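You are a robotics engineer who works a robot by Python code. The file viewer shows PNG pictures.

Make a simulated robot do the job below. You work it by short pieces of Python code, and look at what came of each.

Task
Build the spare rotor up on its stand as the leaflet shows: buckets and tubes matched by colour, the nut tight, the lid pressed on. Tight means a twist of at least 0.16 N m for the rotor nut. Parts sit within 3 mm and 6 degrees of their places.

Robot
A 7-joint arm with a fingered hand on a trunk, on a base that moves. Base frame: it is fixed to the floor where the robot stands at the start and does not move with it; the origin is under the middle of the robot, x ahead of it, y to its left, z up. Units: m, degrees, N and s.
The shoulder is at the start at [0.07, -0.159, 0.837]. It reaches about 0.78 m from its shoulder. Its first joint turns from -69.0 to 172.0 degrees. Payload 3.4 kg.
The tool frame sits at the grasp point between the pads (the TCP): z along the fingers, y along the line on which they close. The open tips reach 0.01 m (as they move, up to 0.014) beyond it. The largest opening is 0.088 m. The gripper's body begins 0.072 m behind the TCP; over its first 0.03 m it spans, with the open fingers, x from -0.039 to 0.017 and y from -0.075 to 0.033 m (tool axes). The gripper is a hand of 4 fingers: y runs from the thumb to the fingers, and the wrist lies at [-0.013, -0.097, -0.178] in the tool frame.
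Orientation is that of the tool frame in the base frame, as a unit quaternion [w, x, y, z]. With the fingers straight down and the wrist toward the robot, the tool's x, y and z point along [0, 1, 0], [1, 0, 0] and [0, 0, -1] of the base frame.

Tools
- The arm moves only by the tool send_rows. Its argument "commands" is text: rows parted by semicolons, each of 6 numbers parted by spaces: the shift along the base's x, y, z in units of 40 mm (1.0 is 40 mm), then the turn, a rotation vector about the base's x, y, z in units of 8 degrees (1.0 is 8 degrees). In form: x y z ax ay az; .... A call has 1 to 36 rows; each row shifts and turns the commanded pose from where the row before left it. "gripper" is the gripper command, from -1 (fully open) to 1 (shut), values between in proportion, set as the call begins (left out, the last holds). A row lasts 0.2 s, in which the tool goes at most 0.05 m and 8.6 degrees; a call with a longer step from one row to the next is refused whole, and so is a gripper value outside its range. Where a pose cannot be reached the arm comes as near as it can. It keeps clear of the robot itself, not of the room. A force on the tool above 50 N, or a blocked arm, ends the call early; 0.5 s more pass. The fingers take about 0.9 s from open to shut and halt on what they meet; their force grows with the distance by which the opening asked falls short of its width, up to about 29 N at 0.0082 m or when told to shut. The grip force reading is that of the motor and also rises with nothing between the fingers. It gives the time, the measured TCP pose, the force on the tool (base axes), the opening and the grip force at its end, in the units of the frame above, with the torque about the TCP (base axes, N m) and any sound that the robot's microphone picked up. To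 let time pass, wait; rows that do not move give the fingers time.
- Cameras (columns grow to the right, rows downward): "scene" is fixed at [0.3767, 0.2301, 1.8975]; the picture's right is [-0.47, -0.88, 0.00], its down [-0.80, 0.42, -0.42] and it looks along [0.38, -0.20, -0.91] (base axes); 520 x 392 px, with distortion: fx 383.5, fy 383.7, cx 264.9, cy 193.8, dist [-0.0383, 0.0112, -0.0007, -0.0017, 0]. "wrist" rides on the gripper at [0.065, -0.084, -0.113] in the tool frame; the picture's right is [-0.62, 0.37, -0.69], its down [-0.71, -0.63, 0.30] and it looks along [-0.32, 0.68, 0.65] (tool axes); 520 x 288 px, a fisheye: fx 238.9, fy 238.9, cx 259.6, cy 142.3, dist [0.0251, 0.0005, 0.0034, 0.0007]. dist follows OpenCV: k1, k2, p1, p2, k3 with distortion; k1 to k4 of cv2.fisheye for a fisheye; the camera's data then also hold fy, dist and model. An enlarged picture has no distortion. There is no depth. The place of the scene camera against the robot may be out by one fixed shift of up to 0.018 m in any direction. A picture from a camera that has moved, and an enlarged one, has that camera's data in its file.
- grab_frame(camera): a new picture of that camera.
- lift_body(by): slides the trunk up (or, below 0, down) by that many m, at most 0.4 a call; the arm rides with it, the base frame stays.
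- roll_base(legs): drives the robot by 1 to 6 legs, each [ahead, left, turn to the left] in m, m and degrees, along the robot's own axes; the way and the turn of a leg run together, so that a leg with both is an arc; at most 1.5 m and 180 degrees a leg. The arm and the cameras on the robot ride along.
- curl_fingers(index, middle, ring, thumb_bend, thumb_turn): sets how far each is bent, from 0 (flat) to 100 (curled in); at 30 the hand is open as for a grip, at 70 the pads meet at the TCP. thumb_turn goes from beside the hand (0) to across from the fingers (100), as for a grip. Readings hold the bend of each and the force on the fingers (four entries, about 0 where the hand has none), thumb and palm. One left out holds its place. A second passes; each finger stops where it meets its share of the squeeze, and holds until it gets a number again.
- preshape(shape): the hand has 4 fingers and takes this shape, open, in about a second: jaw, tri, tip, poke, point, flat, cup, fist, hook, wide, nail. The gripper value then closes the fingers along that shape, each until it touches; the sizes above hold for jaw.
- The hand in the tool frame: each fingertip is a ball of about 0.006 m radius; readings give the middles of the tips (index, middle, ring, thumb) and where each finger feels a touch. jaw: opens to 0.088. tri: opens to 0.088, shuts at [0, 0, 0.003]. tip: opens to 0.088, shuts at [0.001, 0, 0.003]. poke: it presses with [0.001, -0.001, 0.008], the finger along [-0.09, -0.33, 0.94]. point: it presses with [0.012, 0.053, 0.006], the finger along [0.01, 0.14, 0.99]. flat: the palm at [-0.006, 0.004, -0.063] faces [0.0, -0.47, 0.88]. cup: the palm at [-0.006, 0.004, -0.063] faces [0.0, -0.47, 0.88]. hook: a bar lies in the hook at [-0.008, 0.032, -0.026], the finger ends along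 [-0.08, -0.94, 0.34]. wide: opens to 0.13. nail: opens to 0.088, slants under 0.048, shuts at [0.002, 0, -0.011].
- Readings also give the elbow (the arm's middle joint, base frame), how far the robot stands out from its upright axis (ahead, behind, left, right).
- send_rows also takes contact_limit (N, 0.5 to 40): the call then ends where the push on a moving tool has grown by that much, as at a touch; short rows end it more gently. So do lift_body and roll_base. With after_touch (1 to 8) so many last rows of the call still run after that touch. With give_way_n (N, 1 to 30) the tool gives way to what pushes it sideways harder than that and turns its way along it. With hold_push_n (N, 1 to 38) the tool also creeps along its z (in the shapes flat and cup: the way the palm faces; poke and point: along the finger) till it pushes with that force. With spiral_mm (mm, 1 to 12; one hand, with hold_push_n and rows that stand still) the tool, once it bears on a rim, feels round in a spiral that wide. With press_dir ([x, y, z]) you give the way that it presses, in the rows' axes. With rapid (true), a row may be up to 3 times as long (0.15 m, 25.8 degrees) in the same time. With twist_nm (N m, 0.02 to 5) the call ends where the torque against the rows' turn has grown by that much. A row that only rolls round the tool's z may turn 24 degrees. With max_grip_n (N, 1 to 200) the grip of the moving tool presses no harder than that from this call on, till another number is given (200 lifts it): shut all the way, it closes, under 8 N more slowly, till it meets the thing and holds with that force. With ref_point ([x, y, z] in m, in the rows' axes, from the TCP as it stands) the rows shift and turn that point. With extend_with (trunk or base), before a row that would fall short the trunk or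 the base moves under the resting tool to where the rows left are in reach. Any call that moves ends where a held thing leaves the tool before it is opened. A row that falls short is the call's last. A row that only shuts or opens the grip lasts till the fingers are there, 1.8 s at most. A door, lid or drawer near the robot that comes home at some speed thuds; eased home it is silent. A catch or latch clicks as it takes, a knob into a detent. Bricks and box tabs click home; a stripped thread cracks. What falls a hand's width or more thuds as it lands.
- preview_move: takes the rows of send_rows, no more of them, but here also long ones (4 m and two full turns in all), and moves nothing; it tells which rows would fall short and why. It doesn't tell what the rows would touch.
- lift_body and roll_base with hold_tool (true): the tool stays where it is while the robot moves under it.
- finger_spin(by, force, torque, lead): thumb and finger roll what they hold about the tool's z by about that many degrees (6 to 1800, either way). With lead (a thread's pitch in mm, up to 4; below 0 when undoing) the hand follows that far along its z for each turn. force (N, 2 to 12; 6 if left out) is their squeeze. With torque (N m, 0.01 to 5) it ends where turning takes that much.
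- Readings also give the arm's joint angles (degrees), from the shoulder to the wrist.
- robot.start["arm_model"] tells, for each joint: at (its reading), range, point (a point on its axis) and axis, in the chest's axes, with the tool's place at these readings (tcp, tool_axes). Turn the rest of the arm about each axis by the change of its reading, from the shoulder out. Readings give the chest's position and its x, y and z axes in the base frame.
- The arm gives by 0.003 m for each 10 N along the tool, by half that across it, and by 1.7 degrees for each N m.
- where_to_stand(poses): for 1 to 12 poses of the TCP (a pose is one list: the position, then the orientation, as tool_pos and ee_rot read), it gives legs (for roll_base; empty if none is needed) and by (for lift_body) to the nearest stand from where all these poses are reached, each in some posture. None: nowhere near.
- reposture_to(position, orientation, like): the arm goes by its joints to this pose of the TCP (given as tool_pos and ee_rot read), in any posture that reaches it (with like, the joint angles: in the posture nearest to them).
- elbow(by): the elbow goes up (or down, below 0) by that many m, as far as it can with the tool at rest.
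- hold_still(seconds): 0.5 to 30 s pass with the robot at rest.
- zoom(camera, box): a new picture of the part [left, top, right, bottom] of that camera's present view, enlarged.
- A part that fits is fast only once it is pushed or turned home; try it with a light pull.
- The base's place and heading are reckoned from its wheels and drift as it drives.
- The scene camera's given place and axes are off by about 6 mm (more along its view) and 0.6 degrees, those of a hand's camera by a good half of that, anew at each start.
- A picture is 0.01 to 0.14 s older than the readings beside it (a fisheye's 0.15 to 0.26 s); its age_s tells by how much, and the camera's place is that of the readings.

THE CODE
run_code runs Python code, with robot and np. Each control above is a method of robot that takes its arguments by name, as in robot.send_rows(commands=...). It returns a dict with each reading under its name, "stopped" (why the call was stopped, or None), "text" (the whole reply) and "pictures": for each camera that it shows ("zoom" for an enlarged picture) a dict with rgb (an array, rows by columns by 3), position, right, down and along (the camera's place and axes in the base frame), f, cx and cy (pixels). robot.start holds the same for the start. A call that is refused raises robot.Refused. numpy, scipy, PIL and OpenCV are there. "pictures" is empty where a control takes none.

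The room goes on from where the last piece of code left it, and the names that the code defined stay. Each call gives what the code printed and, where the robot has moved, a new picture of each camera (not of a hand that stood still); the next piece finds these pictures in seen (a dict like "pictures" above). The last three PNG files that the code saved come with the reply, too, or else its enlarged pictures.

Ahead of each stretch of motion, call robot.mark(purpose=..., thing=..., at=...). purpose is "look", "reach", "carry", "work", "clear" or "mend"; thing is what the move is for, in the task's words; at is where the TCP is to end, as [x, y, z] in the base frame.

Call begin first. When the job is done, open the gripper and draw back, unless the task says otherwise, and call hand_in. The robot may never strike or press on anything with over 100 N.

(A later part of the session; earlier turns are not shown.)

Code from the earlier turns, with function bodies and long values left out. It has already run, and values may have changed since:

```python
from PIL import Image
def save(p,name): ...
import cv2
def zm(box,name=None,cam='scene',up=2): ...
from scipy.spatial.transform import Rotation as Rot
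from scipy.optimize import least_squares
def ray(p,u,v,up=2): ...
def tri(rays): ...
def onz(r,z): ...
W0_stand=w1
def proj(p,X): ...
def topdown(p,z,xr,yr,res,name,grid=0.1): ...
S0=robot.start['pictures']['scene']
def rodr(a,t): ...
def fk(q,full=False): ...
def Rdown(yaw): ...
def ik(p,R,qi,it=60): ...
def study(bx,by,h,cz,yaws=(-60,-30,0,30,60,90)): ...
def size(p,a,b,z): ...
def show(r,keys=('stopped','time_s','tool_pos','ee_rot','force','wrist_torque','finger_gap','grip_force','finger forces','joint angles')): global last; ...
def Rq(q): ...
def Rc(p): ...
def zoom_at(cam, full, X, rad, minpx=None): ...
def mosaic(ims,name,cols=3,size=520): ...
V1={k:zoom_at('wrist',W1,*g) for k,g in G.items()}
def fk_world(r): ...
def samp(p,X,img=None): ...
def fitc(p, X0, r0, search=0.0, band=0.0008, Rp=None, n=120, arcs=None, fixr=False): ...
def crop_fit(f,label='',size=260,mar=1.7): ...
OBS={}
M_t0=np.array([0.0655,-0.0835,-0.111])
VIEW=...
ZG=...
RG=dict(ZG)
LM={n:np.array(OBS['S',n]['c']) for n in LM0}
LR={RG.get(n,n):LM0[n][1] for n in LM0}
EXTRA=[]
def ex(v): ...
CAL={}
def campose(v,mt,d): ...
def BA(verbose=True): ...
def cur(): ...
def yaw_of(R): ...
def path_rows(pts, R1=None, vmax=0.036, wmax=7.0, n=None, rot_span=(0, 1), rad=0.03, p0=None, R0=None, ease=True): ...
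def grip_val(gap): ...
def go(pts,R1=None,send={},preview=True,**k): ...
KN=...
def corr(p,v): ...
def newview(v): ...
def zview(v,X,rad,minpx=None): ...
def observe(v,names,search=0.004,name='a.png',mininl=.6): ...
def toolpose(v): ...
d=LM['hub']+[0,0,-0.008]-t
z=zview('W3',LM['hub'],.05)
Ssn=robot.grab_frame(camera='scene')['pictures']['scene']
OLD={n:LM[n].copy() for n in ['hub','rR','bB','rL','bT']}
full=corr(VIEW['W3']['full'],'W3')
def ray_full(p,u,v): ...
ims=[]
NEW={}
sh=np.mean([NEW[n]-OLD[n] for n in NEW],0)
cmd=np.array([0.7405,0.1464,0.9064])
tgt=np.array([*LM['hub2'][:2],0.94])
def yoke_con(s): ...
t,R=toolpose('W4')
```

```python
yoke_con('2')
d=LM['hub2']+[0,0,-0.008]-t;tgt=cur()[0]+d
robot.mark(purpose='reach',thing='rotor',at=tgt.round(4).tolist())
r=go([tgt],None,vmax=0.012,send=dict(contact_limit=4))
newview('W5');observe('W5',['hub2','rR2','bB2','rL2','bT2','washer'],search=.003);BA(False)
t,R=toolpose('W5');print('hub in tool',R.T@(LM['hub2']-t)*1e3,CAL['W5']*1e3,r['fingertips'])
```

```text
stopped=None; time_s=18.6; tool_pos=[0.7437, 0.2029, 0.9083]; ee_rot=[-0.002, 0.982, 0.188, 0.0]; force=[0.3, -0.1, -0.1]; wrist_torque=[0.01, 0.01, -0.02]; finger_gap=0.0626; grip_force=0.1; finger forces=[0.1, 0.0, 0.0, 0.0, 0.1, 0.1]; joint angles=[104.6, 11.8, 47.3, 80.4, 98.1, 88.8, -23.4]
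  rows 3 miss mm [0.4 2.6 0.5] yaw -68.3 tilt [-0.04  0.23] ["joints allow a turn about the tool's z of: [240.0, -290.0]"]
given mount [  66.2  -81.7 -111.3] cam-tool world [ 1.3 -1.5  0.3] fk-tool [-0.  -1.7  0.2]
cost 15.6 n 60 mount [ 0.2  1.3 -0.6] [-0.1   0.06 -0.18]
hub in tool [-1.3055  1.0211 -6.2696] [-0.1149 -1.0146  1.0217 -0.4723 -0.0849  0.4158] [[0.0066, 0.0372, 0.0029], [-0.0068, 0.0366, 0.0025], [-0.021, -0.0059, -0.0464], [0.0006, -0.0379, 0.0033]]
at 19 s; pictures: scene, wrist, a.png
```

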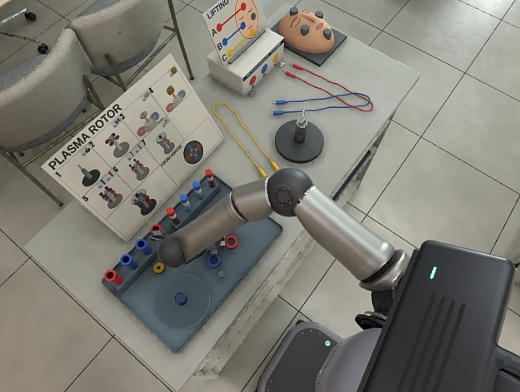

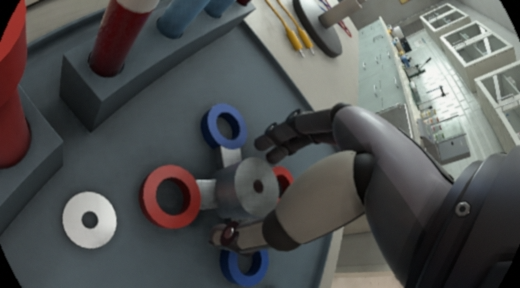

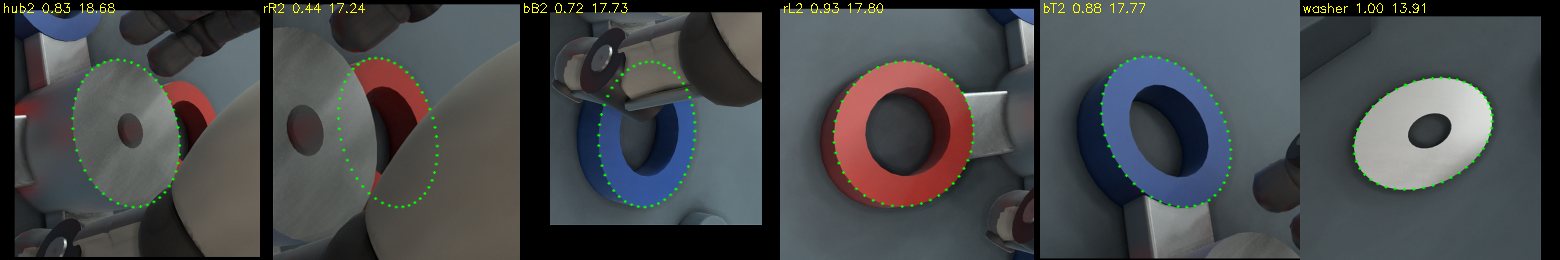

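```python
robot.mark(purpose='reach',thing='rotor',at=last['tool_pos'])
r=show(robot.send_rows(commands='0 0 0 0 0 0',gripper=1,max_grip_n=18));print(r['text'])
def fit_yoke(v,c0,R0,names=('hub','rL','bT','bB'),search=.003,name='a.png',arcs={}):
    # model: origin at hub top, x toward red ring L, z up
    MOD={'hub':((0,0,0),.019),'hole':((0,0,0),.0045),'rL':((.048,0,-.0201),.018),'rR':((-.048,0,-.0201),.018),'bT':((0,-.048,-.0201),.018),'bB':((0,.048,-.0201),.018),
         'rLi':((.048,0,-.0201),.011),'rRi':((-.048,0,-.0201),.011),'bTi':((0,-.048,-.0201),.011),'bBi':((0,.048,-.0201),.011)}
    Z={n:zview(v,c0+R0@MOD[n][0],.028) for n in names};c,R=np.array(c0),R0
    for it in range(3):
        F={n:fitc(Z[n],c+R@MOD[n][0],MOD[n][1],search=search if it==0 else 0,Rp=R,arcs=arcs.get(n)) for n in names if Z[n] is not None}
        F={n:f for n,f in F.items() if f and f['inl']>.45}
        def res(x):
            Rx=ex(x[3:])@R;o=[]
            for n,f in F.items():
                cc=c+x[:3]+Rx@MOD[n][0];o0=f['pic']['position'];dd=f['pts']-o0
                P=o0+dd*(((cc-o0)@Rx[:,2])/(dd@Rx[:,2]))[:,None]
                o.append(np.linalg.norm(P-cc,axis=1)-MOD[n][1])
            return np.concatenate(o)*1e3
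        o=least_squares(res,np.zeros(6),loss='cauchy',f_scale=.1,x_scale=1e-3);c=c+o.x[:3];R=ex(o.x[3:])@R
    if name: mosaic([crop_fit(dict(f,c=c+R@MOD[n][0],r=MOD[n][1],Rp=R),n) for n,f in F.items()],name,6,260)
    print('yoke',c,'red axis %.2f'%np.degrees(np.arctan2(R[1,0],R[0,0])),'tilt',np.degrees(R[:2,2]).round(2),'med res',np.median(np.abs(o.fun)).round(3))
    return c,R
def Rz(a): return Rot.from_euler('z',a,degrees=True).as_matrix()
newview('W6');observe('W6',['washer'],search=.003,name=None);CAL['W6']=CAL['W5'].copy();BA(False)
c,Ry=fit_yoke('W6',LM['hub2'],Rz(66.8),names=('hub','hole','rL','bT','bB'))
t,R=toolpose('W6');print('in tool',R.T@(c-t)*1e3)
```

```text
stopped=None; time_s=20.5; tool_pos=[0.7433, 0.2008, 0.9075]; ee_rot=[-0.002, 0.982, 0.188, 0.0]; force=[-0.5, 1.0, 0.6]; wrist_torque=[-0.02, 0.01, 0.0]; finger_gap=0.0293; grip_force=18.2; finger forces=[6.6, 7.9, 0.0, 0.0, 15.5, 0.1]; joint angles=[104.5, 11.7, 47.3, 80.3, 98.0, 88.7, -23.3]
time_s: 20.5
tool_pos: [0.7433, 0.2008, 0.9075]
ee_rot: [-0.002, 0.982, 0.188, 0.0]
force: [-0.5, 1.0, 0.6]
mean force: [0.3, -0.02, 0.16]
wrist_torque: [-0.02, 0.01, 0.0]
finger_gap: 0.0293
grip_force: 18.2
shape: tri
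bend: [59.0, 57.0, 97.0, 55.0, 100.0]
finger forces: [6.6, 7.9, 0.0, 0.0, 15.5, 0.1]
fingertips: [[0.0082, 0.0176, 0.0032], [-0.0076, 0.0213, 0.0031], [-0.0206, -0.0058, -0.0488], [0.0, -0.0231, 0.0022]]
touch: [[0.0061, 0.0153, 0.0029], [-0.0076, 0.0171, 0.0031], -, [0.0004, -0.0189, 0.0017]]
joint angles: [104.5, 11.7, 47.3, 80.3, 98.0, 88.7, -23.3]
elbow: [0.6358, 0.0455, 1.2425]
joints allow a turn about the tool's z of: [240.0, -290.0]
trunk travel left (down, up): [-0.814, 0.026]
robot x, y, heading: [0.242, 0.0605, 27.6]
stands out: [0.605, 0.245, 0.262, 0.27]
chest position: [0.2449, 0.058, 1.1915]
chest axes: [[0.8864, 0.4629, -0.0011], [-0.4629, 0.8864, 0.0007], [0.0012, -0.0001, 1.0]]
given mount [  68.3  -84.5 -111.1] cam-tool world [2.3 1.9 0.1] fk-tool [0.5 1.1 0.3]
cost 16.9 n 61 mount [ 0.2  1.  -0.6] [-0.11  0.06 -0.17]
yoke [0.7415 0.2022 0.9158] red axis 65.55 tilt [-0.   -0.16] med res 0.044
in tool [-1.6383 -0.8421 -8.657 ]
at 20 s; pictures: scene, wrist, a.png
```

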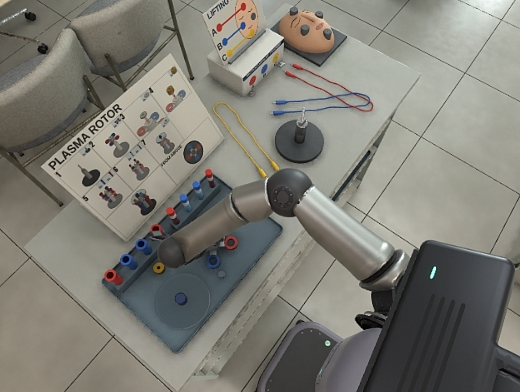

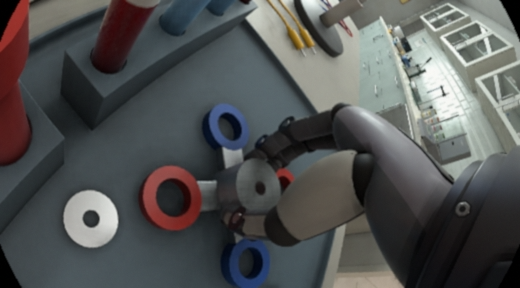

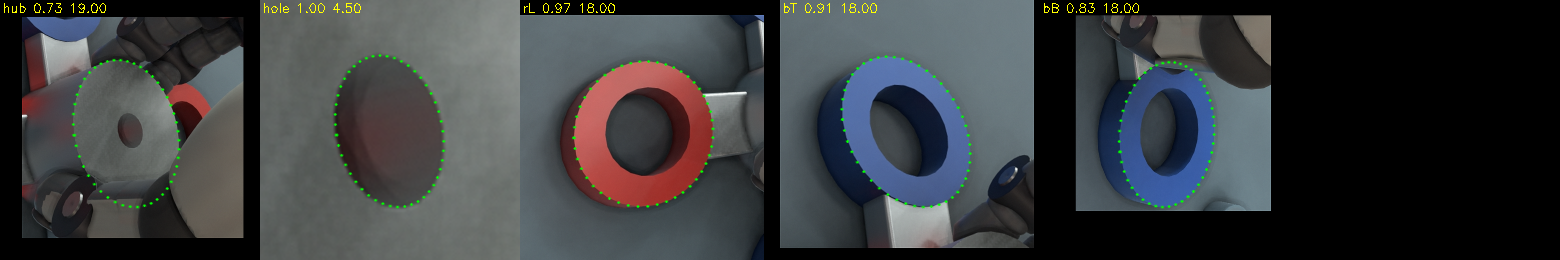

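```python
YT=(R.T@(c-t),R.T@Ry)
def rect(p,c,half,res=0.0001,name=None,Rp=np.eye(3)):
    g=np.arange(-half,half,res);A,B=np.meshgrid(-g,-g,indexing='ij')
    V,ok=samp(p,np.array(c)+np.stack([A,B,0*A],-1)@Rp.T);return np.clip(V,0,255).astype(np.uint8)
Sk=zview('S',LM['post']+[0,0,.012],.03,minpx=14)
pics=[Sk,corr(V1['stand'],'W1'),corr(W0_stand,'W0')]
ims=[]
for zk in (0.9956,):
    for p in pics:
        im=rect(p,[*LM['stud'][:2],zk],.026,0.0001)
        for sx,sy in ((1,1),(1,-1),(-1,-1),(-1,1)):
            q=Rz(116)@[.0105*sx,.006*sy,0];cv2.circle(im,(int(260-q[1]*1e4),int(260-q[0]*1e4)),2,(0,255,0),-1)
        ims.append(im)
mosaic(ims,'a.png')
```

```text
at 20 s; pictures: a.png
```

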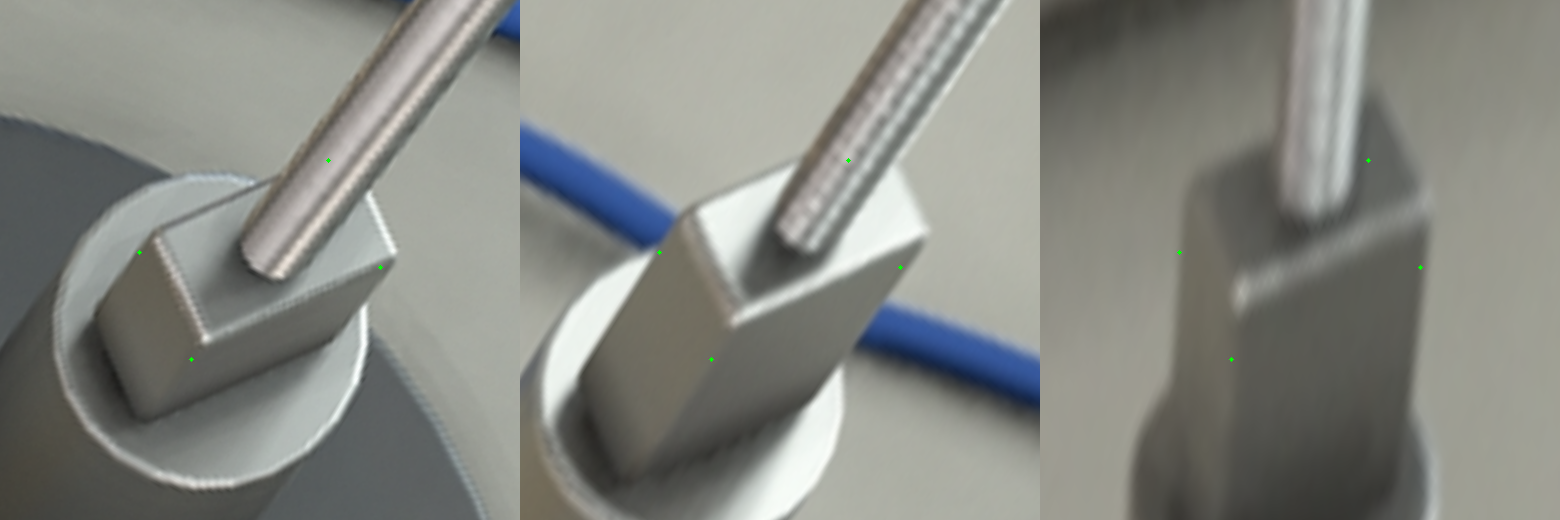

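```python
KEY=114.7
Rgoal=Rz(KEY)@YT[1].T   # tool orientation that levels and aligns the rotor
print(yaw_of(Rgoal),np.degrees(Rgoal[:2,2]))
Rgoal=Rdown(yaw_of(Rgoal))
tgt=np.array([*LM['stud'][:2],LM['stud'][2]+0.045])-Rgoal@YT[0]
p=cur()[0]
robot.mark(purpose='carry',thing='rotor',at=tgt.round(4).tolist())
r=go([p+[0,0,0.09],[0.80,0.06,1.10],tgt+[-0.01,0.025,0.012],tgt],Rgoal,vmax=0.032,rad=0.05,rot_span=(0.12,0.92),R0=Rdown(-68.3),p0=p)
print(r['fingertips'])
newview('W7');zm([255,70,345,170],'b.png')
t,R=toolpose('W7');c,Ry=fit_yoke('W7',t+R@YT[0],R@YT[1],names=('hub','hole','rL','bT','bB'));print('in tool',R.T@(c-t)*1e3)
z=zview('W7',LM['post']+[0,0,-.03],.11);Image.fromarray(z['rgb']).resize((1040,1040),Image.LANCZOS).save('c.png')
```

```text
-19.16289601447234 [-0.0828  0.0044]
stopped=None; time_s=25.0; tool_pos=[0.9124, -0.1714, 1.088]; ee_rot=[-0.002, 0.815, 0.579, 0.0]; force=[1.1, -0.1, -2.3]; wrist_torque=[0.01, 0.04, 0.05]; finger_gap=0.0267; grip_force=18.0; finger forces=[7.9, 8.9, 0.0, 0.0, 17.4, 0.0]; joint angles=[152.6, 80.3, 32.6, 86.8, 69.9, 71.4, -127.7]
  rows 19 miss mm [-1.  -2.6 -0.4] yaw -19.2 tilt [-0.13  0.19] ['touch: [[0.0067, 0.0149, 0.003], [-0.0078, 0.016, 0.0034], -, [-0.0002, -0.0191, 0.0017]]', "joints allow a turn about the tool's z of: [90.0, -30.0]"]
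[[0.0073, 0.018, 0.0025], [-0.0082, 0.0199, 0.0046], [-0.0216, -0.0045, -0.0551], [0.0, -0.0231, 0.0022]]
given mount [  66.8  -82.8 -112.2] cam-tool world [1.1 1.  1.2] fk-tool [0.3 0.2 1.3]
yoke [ 0.9107 -0.1736  1.0962] red axis 112.31 tilt [-0.51 -2.48] med res 0.044
in tool [-2.6342 -0.8988 -8.2052]
at 25 s; pictures: scene, wrist, b.png, a.png, c.png
```

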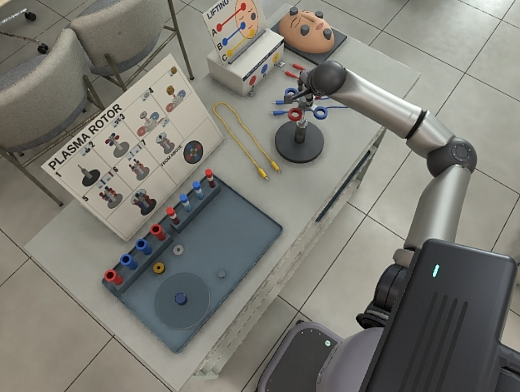

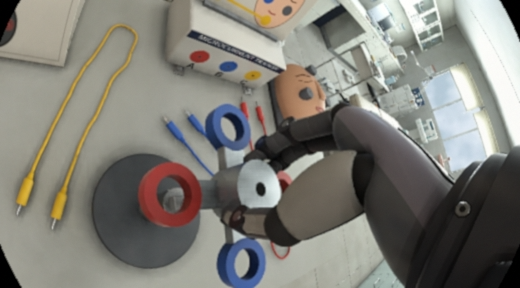

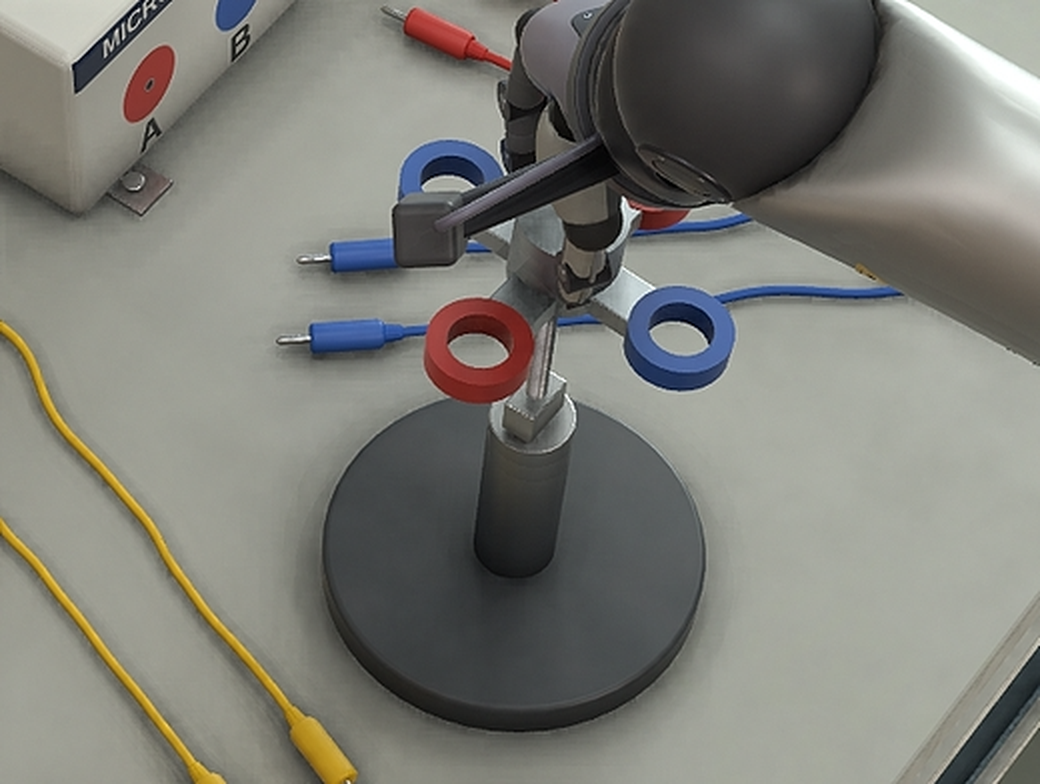

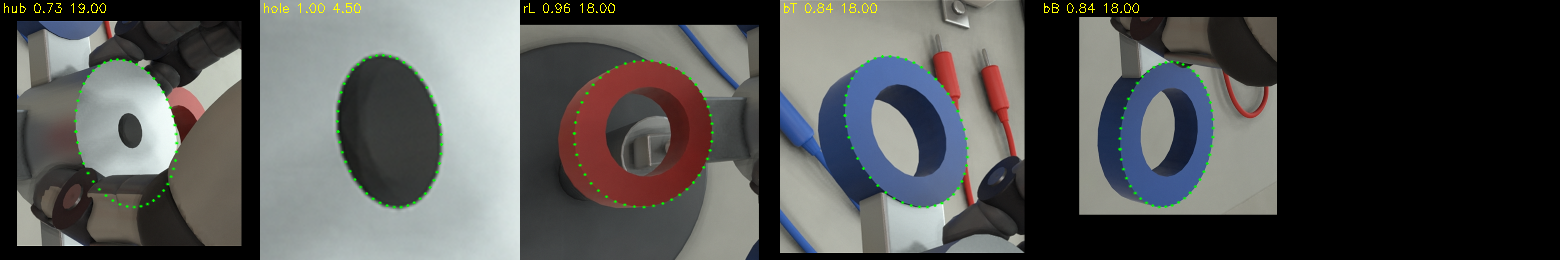

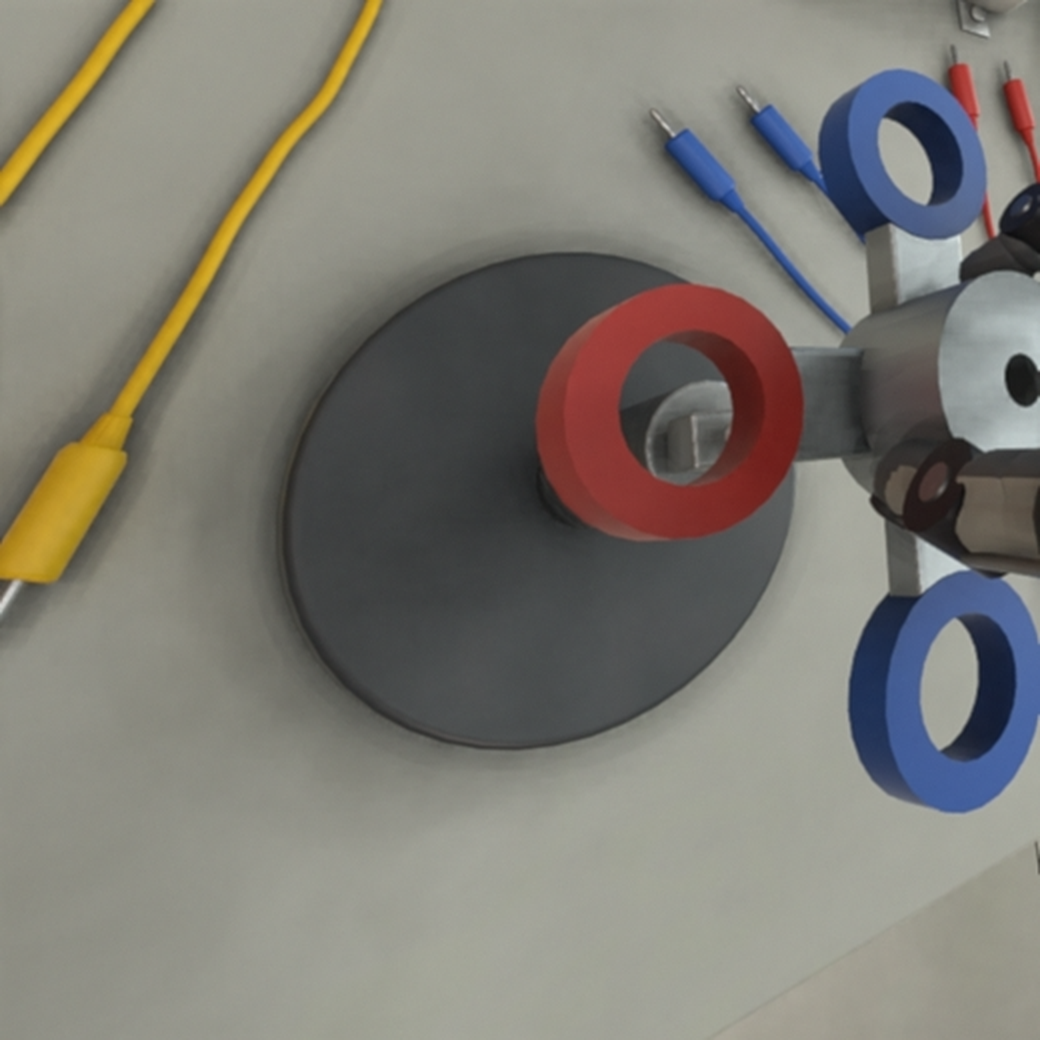

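```python
MODY={'hub':(0,0,0),'rL':(.048,0,-.0201),'rR':(-.048,0,-.0201),'bT':(0,-.048,-.0201),'bB':(0,.048,-.0201)}
ims=[]
for n in ('rL','bB','bT'):
    X=c+Ry@MODY[n];LM[n+'7']=X;RG[n+'7']='ring'
    for v in ('W7','S'):
        f=fitc(zview(v,X,.028),X,.018,search=.004 if v=='S' else 0,Rp=Ry);ims.append(crop_fit(f,v+n))
        if f['inl']>.5: OBS[v,n+'7']=f
X=LM['post'];f=fitc(zview('W7',X,.03),X,.0158,search=.004,arcs=[(10,190)]);ims.append(crop_fit(f,'post'));fpost=f;print(f['c'],f['r'])
for v,arc in (('W7',[(20,290)]),('S',None)):
    X=np.array([*LM['post'][:2],0.896]);z=zview(v,X,.1);f=fitc(z,X,.074,search=.006,arcs=arc,n=200);ims.append(crop_fit(f,v+'base',520,1.1));print(v,f['c'],f['r'])
mosaic(ims[:7],'a.png',4,300);mosaic(ims[7:],'b.png',2,700)
```

```text
[ 0.9129 -0.1701  0.9838] 0.015944345811590713
W7 [ 0.9133 -0.1705  0.896 ] 0.07508407254175449
S [ 0.9139 -0.1708  0.896 ] 0.07399100424391791
at 25 s; pictures: a.png, b.png
```

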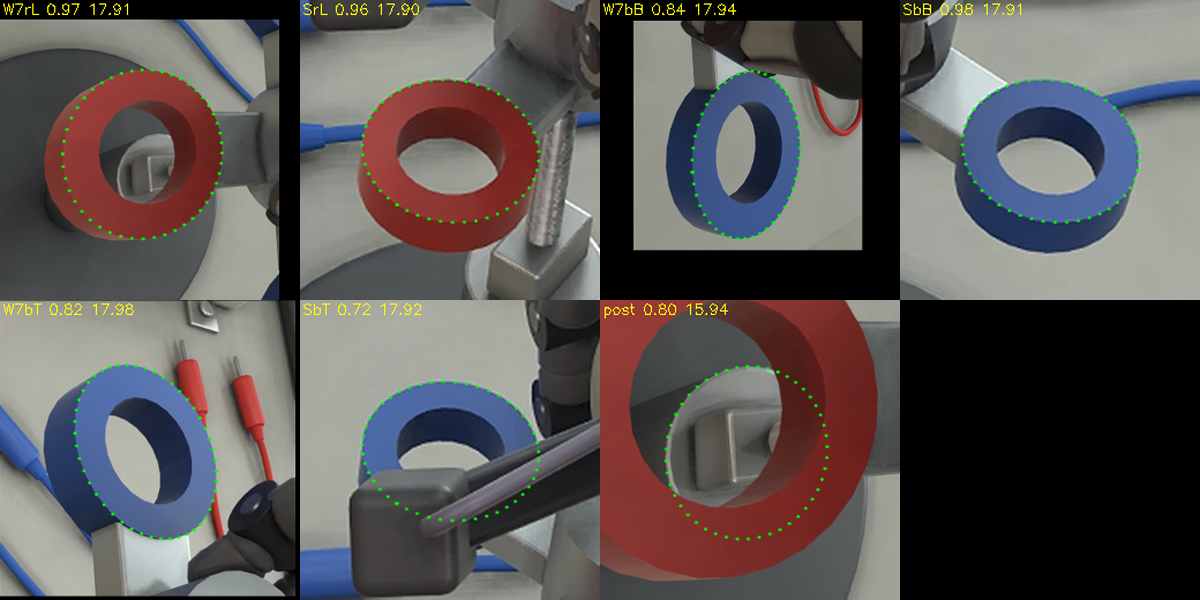

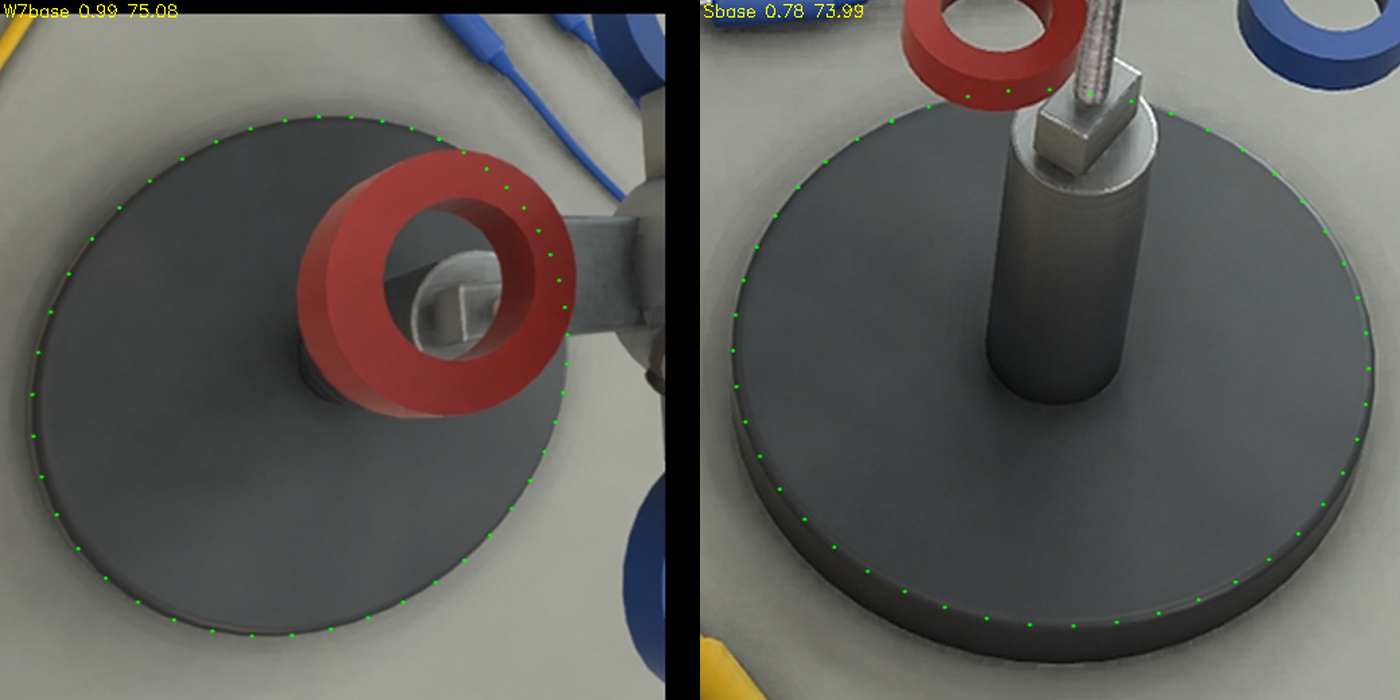

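```python
OBS['W7','post']=fpost
EXTRA.append(lambda L,R:np.r_[np.linalg.norm(L['bB7']-L['bT7'])-.096,np.linalg.norm(L['bB7']-L['rL7'])-.06788,np.linalg.norm(L['bT7']-L['rL7'])-.06788]/.0001)
BA(False);print(CAL['W7']*1e3,CAL['S']*1e3,LM['stud'],LM['post'])
t,R=toolpose('W7');c,Ry=fit_yoke('W7',t+R@YT[0],R@YT[1],names=('hub','hole','rL','bT','bB'),name=None);print('in tool',R.T@(c-t)*1e3)
print('hub from ring LMs',(LM['bB7']+LM['bT7'])/2+Ry[:,2]*.0201)
print('hole entry (16 mm under top) - stud',(c-Ry[:,2]*.016-LM['stud'])*1e3)
```

```text
cost 18.4 n 68 mount [ 0.1  1.  -0.6] [-0.1   0.05 -0.24]
[-0.0227 -0.1018 -0.0371  0.8891  1.1335  0.555 ] [ 17.4386   1.4665 -15.6027  -0.8956  -3.1128 -10.8828] [ 0.9126 -0.1699  1.0521] [ 0.9126 -0.1699  0.9841]
yoke [ 0.9107 -0.1737  1.0962] red axis 112.41 tilt [-0.43 -2.53] med res 0.041
in tool [-2.6187 -0.9043 -8.2147]
hub from ring LMs [ 0.9107 -0.1737  1.0962]
hole entry (16 mm under top) - stud [-1.7592 -3.128  28.0866]
at 25 s; pictures: 120_zoom.png, 121_zoom.png, 122_zoom.png
```

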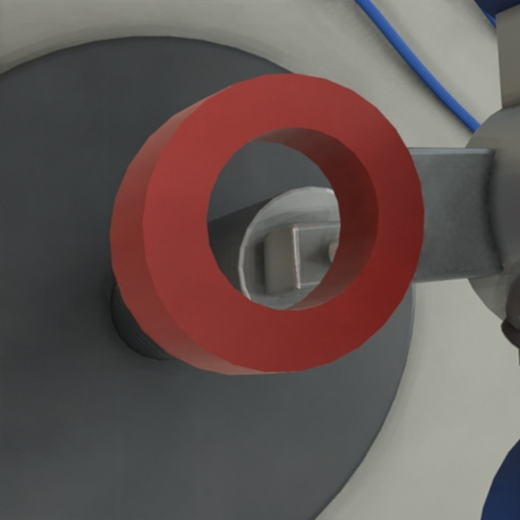

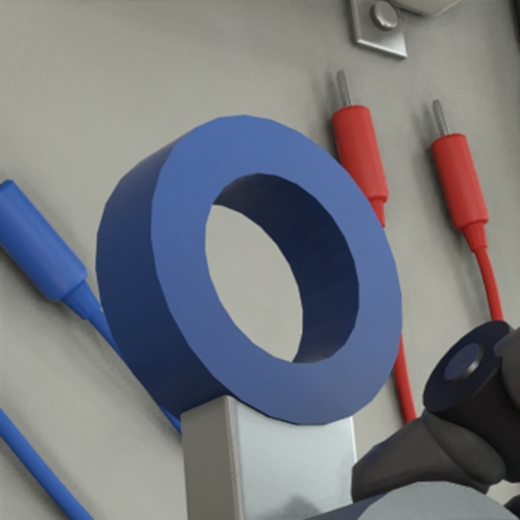

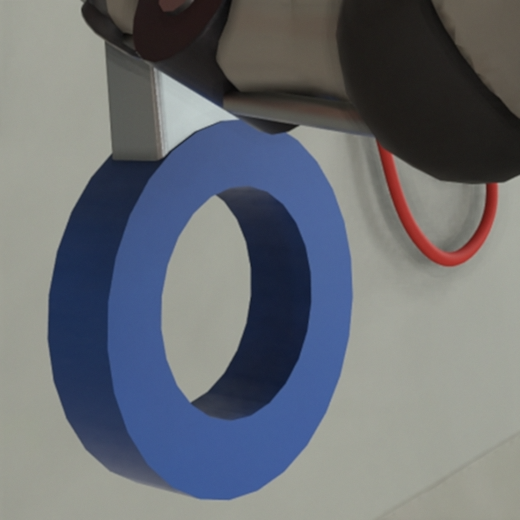

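```python
def delta(t,c_now,c_goal,dR=np.eye(3)):
    p,R=cur();return p+(np.array(c_goal)+dR@(t-c_now)-t),dR@R
def blank(): Image.fromarray(np.zeros((8,8,3),np.uint8)).save('a.png')
YT=(R.T@(c-t),R.T@Ry)
tgt,R1=delta(t,c,LM['stud']+[0,0,.032],Rz(KEY)@Ry.T)
robot.mark(purpose='carry',thing='rotor',at=tgt.round(4).tolist())
r=go([tgt],R1,n=3)
def yoke_look(v):
    global t,R,c,Ry
    newview(v);CAL[v]=np.zeros(6)
    t,R=toolpose(v);c,Ry=fit_yoke(v,t+R@YT[0],R@YT[1],names=('hub','hole','rL','bT','bB'),name=None)
    ims=[];s=v[1:]
    for n in ('rL','bB','bT'):
        X=c+Ry@MODY[n];LM[n+s]=X;RG[n+s]='ring'
        for vv in (v,'S'):
            f=fitc(zview(vv,X,.028),X,.018,search=.003 if vv=='S' else 0,Rp=Ry);ims.append(crop_fit(f,vv+n))
            if f['inl']>.5: OBS[vv,n+s]=f
    EXTRA.append(lambda L,R:np.r_[np.linalg.norm(L['bB'+s]-L['bT'+s])-.096,np.linalg.norm(L['bB'+s]-L['rL'+s])-.06788,np.linalg.norm(L['bT'+s]-L['rL'+s])-.06788]/.0001)
    BA(False);print(CAL[v]*1e3)
    t,R=toolpose(v);c,Ry=fit_yoke(v,(LM['bB'+s]+LM['bT'+s])/2+Ry[:,2]*.0201,Ry,names=('hub','hole','rL','bT','bB'),name=None,search=0);print('in tool',R.T@(c-t)*1e3)
    print('hole entry - stud',(c-Ry[:,2]*.016-LM['stud'])*1e3)
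    z=zview(v,LM['post'],.03);f=fitc(z,LM['post'],.0158,arcs=[(10,190)]);ims.append(crop_fit(f,'post'));print('post seen at',(f['c']-LM['post'])*1e3)
    mosaic(ims,'a.png',4,300)
yoke_look('W8')
```

```text
stopped=None; time_s=25.9; tool_pos=[0.9157, -0.1674, 1.0756]; ee_rot=[0.015, 0.804, 0.594, -0.018]; force=[-0.2, -1.1, -0.9]; wrist_torque=[0.0, 0.02, -0.02]; finger_gap=0.0267; grip_force=18.0; finger forces=[8.1, 8.9, 0.0, 0.1, 17.2, 0.0]; joint angles=[150.3, 78.7, 31.4, 87.1, 69.3, 69.2, -128.0]
  rows 3 miss mm [ 1.6  0.5 -0.2] yaw -17.1 tilt [-0.64 -2.61] ['touch: [[0.0058, 0.0154, 0.0027], [-0.0076, 0.0177, 0.0047], -, [-0.0005, -0.0184, 0.0016]]', "joints allow a turn about the tool's z of: [100.0, -30.0]"]
given mount [  66.2  -85.1 -111.8] cam-tool world [-1.3  1.2  0.7] fk-tool [-0.4  0.6  0.2]
yoke [ 0.9142 -0.1693  1.0839] red axis 114.43 tilt [0.05 0.27] med res 0.04
cost 19.0 n 74 mount [ 0.1  0.9 -0.7] [-0.11  0.05 -0.25]
[-0.285   0.0538 -0.1426  0.5167 -0.261  -0.3655]
yoke [ 0.9139 -0.1692  1.0837] red axis 114.48 tilt [0.05 0.2 ] med res 0.041
in tool [-2.5803 -0.8496 -8.1486]
hole entry - stud [ 1.142   0.5646 15.5733]
post seen at [0.1256 0.4669 0.    ]
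at 26 s; pictures: scene, wrist, a.png
```

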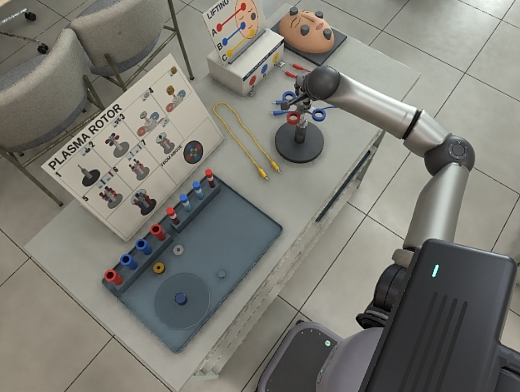

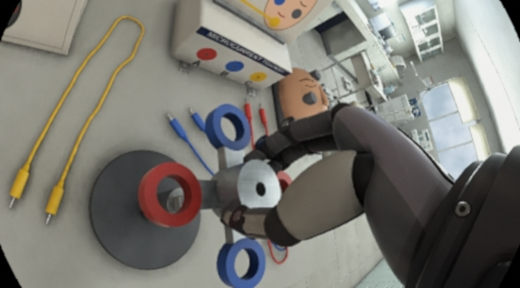

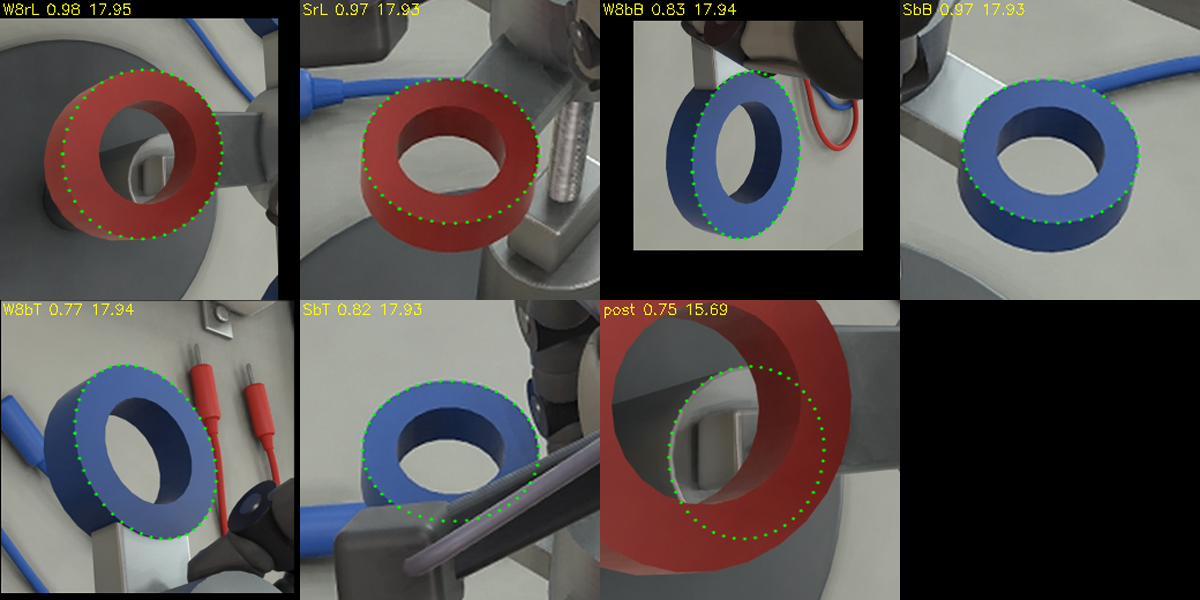

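```python
def rows_of(steps): return '; '.join(' '.join('%.4f'%x for x in np.r_[np.array(s[:3])/40.,np.array(s[3:] if len(s)>3 else (0,0,0))/8.]) for s in steps)  # mm, degrees
def send(steps,**k):
    p0=cur()[0];r=show(robot.send_rows(commands=rows_of(steps),**k))
    print('  moved mm',((np.array(r['tool_pos'])-p0)*1e3).round(1),'yaw %.1f'%yaw_of(Rq(r['ee_rot'])),[l for l in r['text'].split('\n') if not any(l.startswith(k) for k in KN)]);return r
robot.mark(purpose='carry',thing='rotor',at=(cur()[0]+[-.001,0,-.070]).round(4).tolist())
r=send([(-1.1,-0.4,-4)]+[(0,0,-5)]*14,contact_limit=4)
yoke_look('W9')
```

```text
stopped=stopped in row 15: the force on the tool changed by as much as was asked; the commanded pose now lies on the row's line, as far along as the tool got; time_s=29.8; tool_pos=[0.9145, -0.1675, 1.0038]; ee_rot=[0.014, 0.804, 0.594, -0.017]; force=[-0.4, -0.7, 1.6]; wrist_torque=[0.01, 0.03, 0.0]; finger_gap=0.0274; grip_force=17.9; finger forces=[8.7, 9.9, 0.0, 0.0, 18.2, 0.0]; joint angles=[143.1, 79.6, 27.4, 88.4, 65.3, 59.7, -121.1]
  moved mm [ -1.2  -0.1 -71.8] yaw -17.1 ['touch: [[0.0046, 0.0144, 0.0031], [-0.0077, 0.0176, 0.0035], -, [0.0003, -0.0205, 0.0021]]', "joints allow a turn about the tool's z of: [100.0, -30.0]", "stopped in row 15: the force on the tool changed by as much as was asked; the commanded pose now lies on the row's line, as far along as the tool got"]
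given mount [  67.1  -82.7 -112.9] cam-tool world [1.3 1.4 1.8] fk-tool [ 0.3 -0.   1.7]
yoke [ 0.9126 -0.1694  1.0126] red axis 114.68 tilt [ 0.07 -0.03] med res 0.041
cost 19.9 n 80 mount [-0.   1.  -0.6] [-0.1   0.07 -0.24]
[ 0.4827 -0.2119  0.7193 -0.1897 -0.2894  0.2162]
yoke [ 0.913  -0.1698  1.0133] red axis 114.68 tilt [ 0.06 -0.05] med res 0.042
in tool [-2.9534 -1.2573 -8.6303]
hole entry - stud [  0.4804   0.0857 -54.6212]
post seen at [ 0.4304 -0.7906  0.    ]
at 30 s; pictures: scene, wrist, a.png
```

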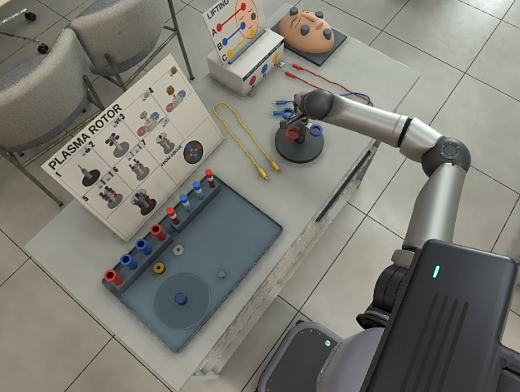

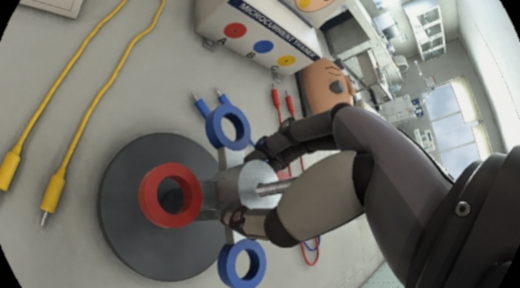

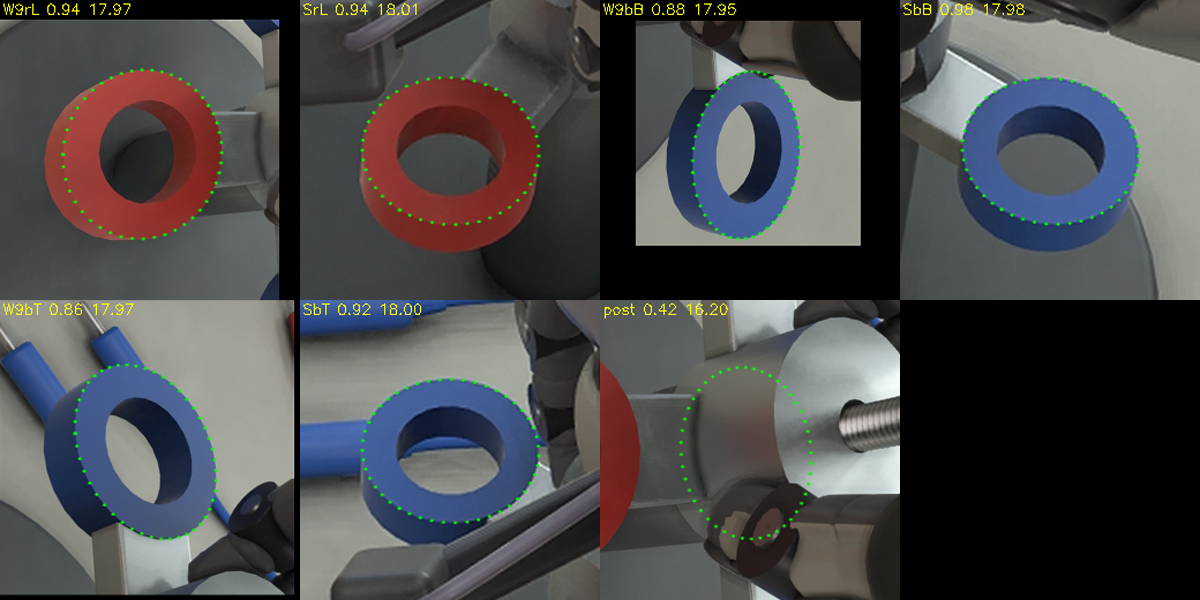

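```python
def Rlean(yaw,lean):
    R=Rdown(yaw);return R@Rot.from_euler('y',lean,degrees=True).as_matrix()
Rw=Rlean(-68,12);print('camera offset',Rw@M_t0,'z axis',Rw[:,2])
p=cur()[0]
robot.mark(purpose='clear',thing='rotor',at=(p+[0,0,.075]).round(4).tolist())
r=send([(0,0,0)],gripper=grip_val(0.056))
tgt=np.array([*LM['washer'][:2],0.935])+[-0.008,-0.003,0]
robot.mark(purpose='reach',thing='washer',at=tgt.round(4).tolist())
r=go([p+[0.001,0.003,0.115],[0.765,0.2,1.04],tgt],Rw,vmax=0.036,rad=0.045,rot_span=(0.15,0.9))
r=show(robot.preshape(shape='nail'));print(r['fingertips'])
newview('W10');observe('W10',['washer','nut'],search=.004,name='a.png')
zm([268,105,340,160],'b.png')
```

```text
camera offset [0.0067 0.0928 0.1222] z axis [ 0.1928  0.0779 -0.9781]
stopped=None; time_s=31.2; tool_pos=[0.9161, -0.1668, 1.0052]; ee_rot=[0.014, 0.804, 0.594, -0.017]; force=[-0.5, 0.2, 0.3]; wrist_torque=[-0.01, 0.0, -0.03]; finger_gap=0.0553; grip_force=0.1; finger forces=[0.0, 0.0, 0.0, 0.0, 0.0, 0.0]; joint angles=[143.1, 79.5, 27.4, 88.4, 65.3, 59.6, -121.1]
  moved mm [1.6 0.7 1.4] yaw -17.1 ['mean force: [-0.04, -0.49, 0.44]', "joints allow a turn about the tool's z of: [100.0, -30.0]"]
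stopped=None; time_s=36.3; tool_pos=[0.761, 0.2878, 0.9341]; ee_rot=[-0.017, 0.976, 0.191, 0.103]; force=[0.1, -0.2, 0.2]; wrist_torque=[-0.01, -0.01, -0.02]; finger_gap=0.0553; grip_force=0.1; finger forces=[0.1, 0.0, 0.0, 0.1, 0.1, 0.1]; joint angles=[101.7, -1.0, 50.7, 64.7, 93.7, 90.6, -20.1]
  rows 20 miss mm [-2.9 -0.  -0.9] yaw -67.9 tilt [11.15  4.16] ["joints allow a turn about the tool's z of: [230.0, -290.0]"]
stopped=None; time_s=37.2; tool_pos=[0.7611, 0.2878, 0.9342]; ee_rot=[-0.017, 0.976, 0.191, 0.103]; force=[-0.6, -0.3, 0.4]; wrist_torque=[-0.03, -0.02, 0.01]; finger_gap=0.0823; grip_force=0.1; finger forces=[0.1, 0.0, 0.0, 0.1, 0.1, 0.1]; joint angles=[101.7, -1.0, 50.7, 64.7, 93.7, 90.6, -20.1]
[[-0.0003, 0.0501, 0.0018], [-0.0077, -0.0035, -0.036], [-0.0214, -0.0058, -0.0475], [0.0003, -0.0499, 0.0013]]
given mount [  66.3  -83.2 -111.5] cam-tool world [ 0.8 -0.   0.6] fk-tool [-0.9  0.4  0.7]
at 37 s; pictures: scene, wrist, a.png, b.png
```

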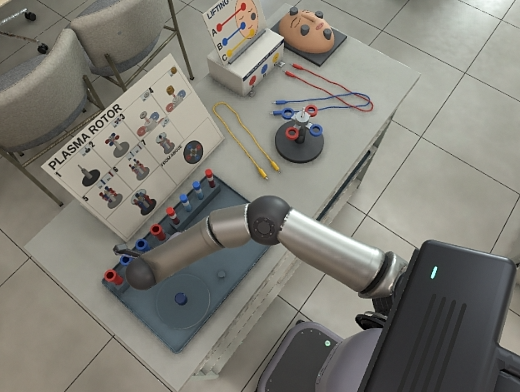

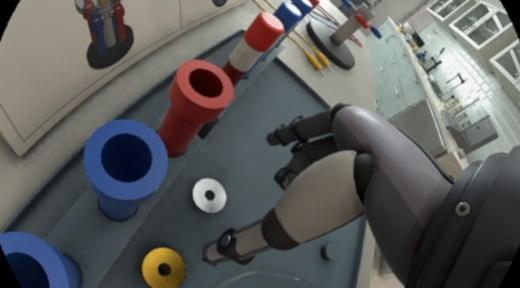

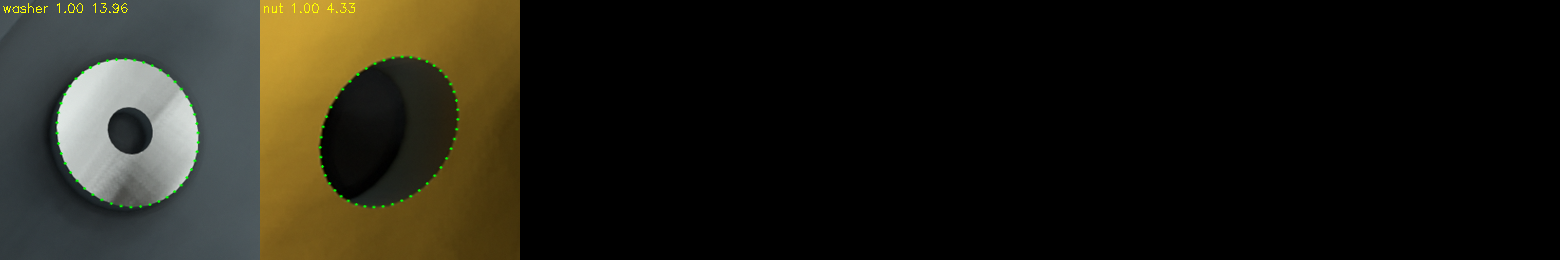

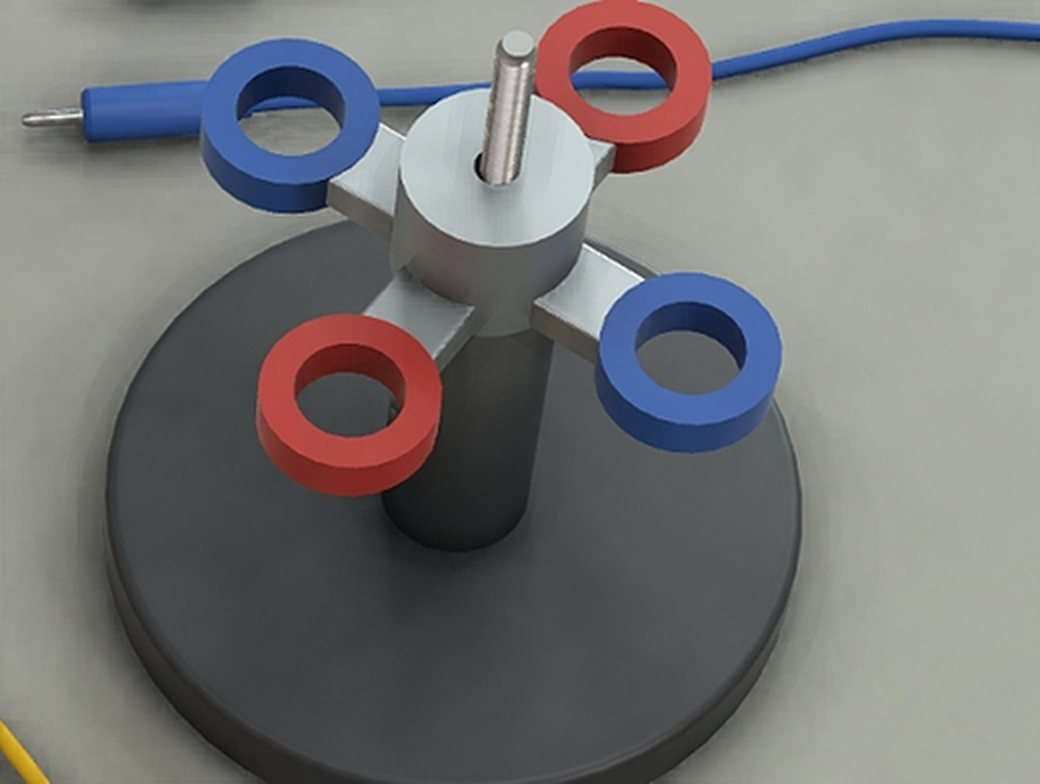

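```python
for n in MODY:
    LM[n+'F']=np.array([*LM['stud'][:2],1.0135])+Rz(KEY)@MODY[n];RG[n+'F']=RG.get(n,n)
    if n!='hub': ZG[n+'F']='ringF'
observe('S',[n+'F' for n in MODY],search=.002,name='a.png')
yoke_con('F')
EXTRA.append(lambda L,R:np.r_[(L['hubF'][2]-L['rLF'][2]-.0201)/.0001,(L['hubF']-L['stud'])[:2]/.0005,(L['hubF'][2]-L['rL9'][2]-.0201)/.0003])
observe('W10',['b3','b4'],search=.003,name='b.png')
BA(False);print(CAL['W10']*1e3)
for n in MODY: print(n,LM[n+'F'])
t,R=toolpose('W10');print('washer',LM['washer'],'in tool',R.T@(LM['washer']-t)*1e3)
tgt=cur()[0]+(LM['washer']-R[:,2]*0.018-t)
robot.mark(purpose='reach',thing='washer',at=tgt.round(4).tolist())
r=go([tgt],None,n=5,send=dict(gripper=grip_val(0.040)));print(r['fingertips'])
newview('W11');observe('W11',['washer','nut','b3','b4'],search=.003,name='b.png');BA(False)
t,R=toolpose('W11');print('washer in tool',R.T@(LM['washer']-t)*1e3)
z=zview('W11',LM['washer']+[0,0,.012],.045);Image.fromarray(z['rgb']).resize((900,900),Image.LANCZOS).save('c.png')
```

```text
cost 21.1 n 89 mount [-0.   1.1 -0.5] [-0.08  0.07 -0.25]
[ 0.0174 -0.0246  0.2697  0.3256 -0.436  -0.0641]
hub [ 0.913  -0.1697  1.0134]
rL [ 0.8929 -0.126   0.9933]
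rR [ 0.933  -0.2133  0.9933]
bT [ 0.9565 -0.1496  0.9933]
bB [ 0.8694 -0.1898  0.9933]
washer [0.7719 0.2908 0.8896] in tool [ 1.5236  1.0008 46.2108]
stopped=None; time_s=38.6; tool_pos=[0.7689, 0.2895, 0.9077]; ee_rot=[-0.016, 0.976, 0.19, 0.103]; force=[-0.4, 0.4, 0.5]; wrist_torque=[0.02, -0.01, 0.02]; finger_gap=0.0406; grip_force=0.1; finger forces=[0.0, 0.1, 0.1, 0.1, 0.1, 0.0]; joint angles=[97.3, -2.8, 49.3, 59.1, 92.3, 88.6, -21.6]
  rows 5 miss mm [0.5 0.  0.8] yaw -68.0 tilt [11.18  4.03] ["joints allow a turn about the tool's z of: [40.0, -250.0]"]
[[0.0012, 0.0255, -0.0108], [-0.0078, -0.0031, -0.04], [-0.0214, -0.0058, -0.0475], [0.001, -0.0269, -0.0108]]
given mount [  65.6  -83.8 -112.2] cam-tool world [-0.3  0.2  1.2] fk-tool [0.  0.7 0.1]
cost 21.9 n 93 mount [ 0.   1.1 -0.2] [-0.08  0.06 -0.25]
washer in tool [-1.0701  0.2249 19.4662]
at 39 s; pictures: scene, wrist, a.png, b.png, c.png
```

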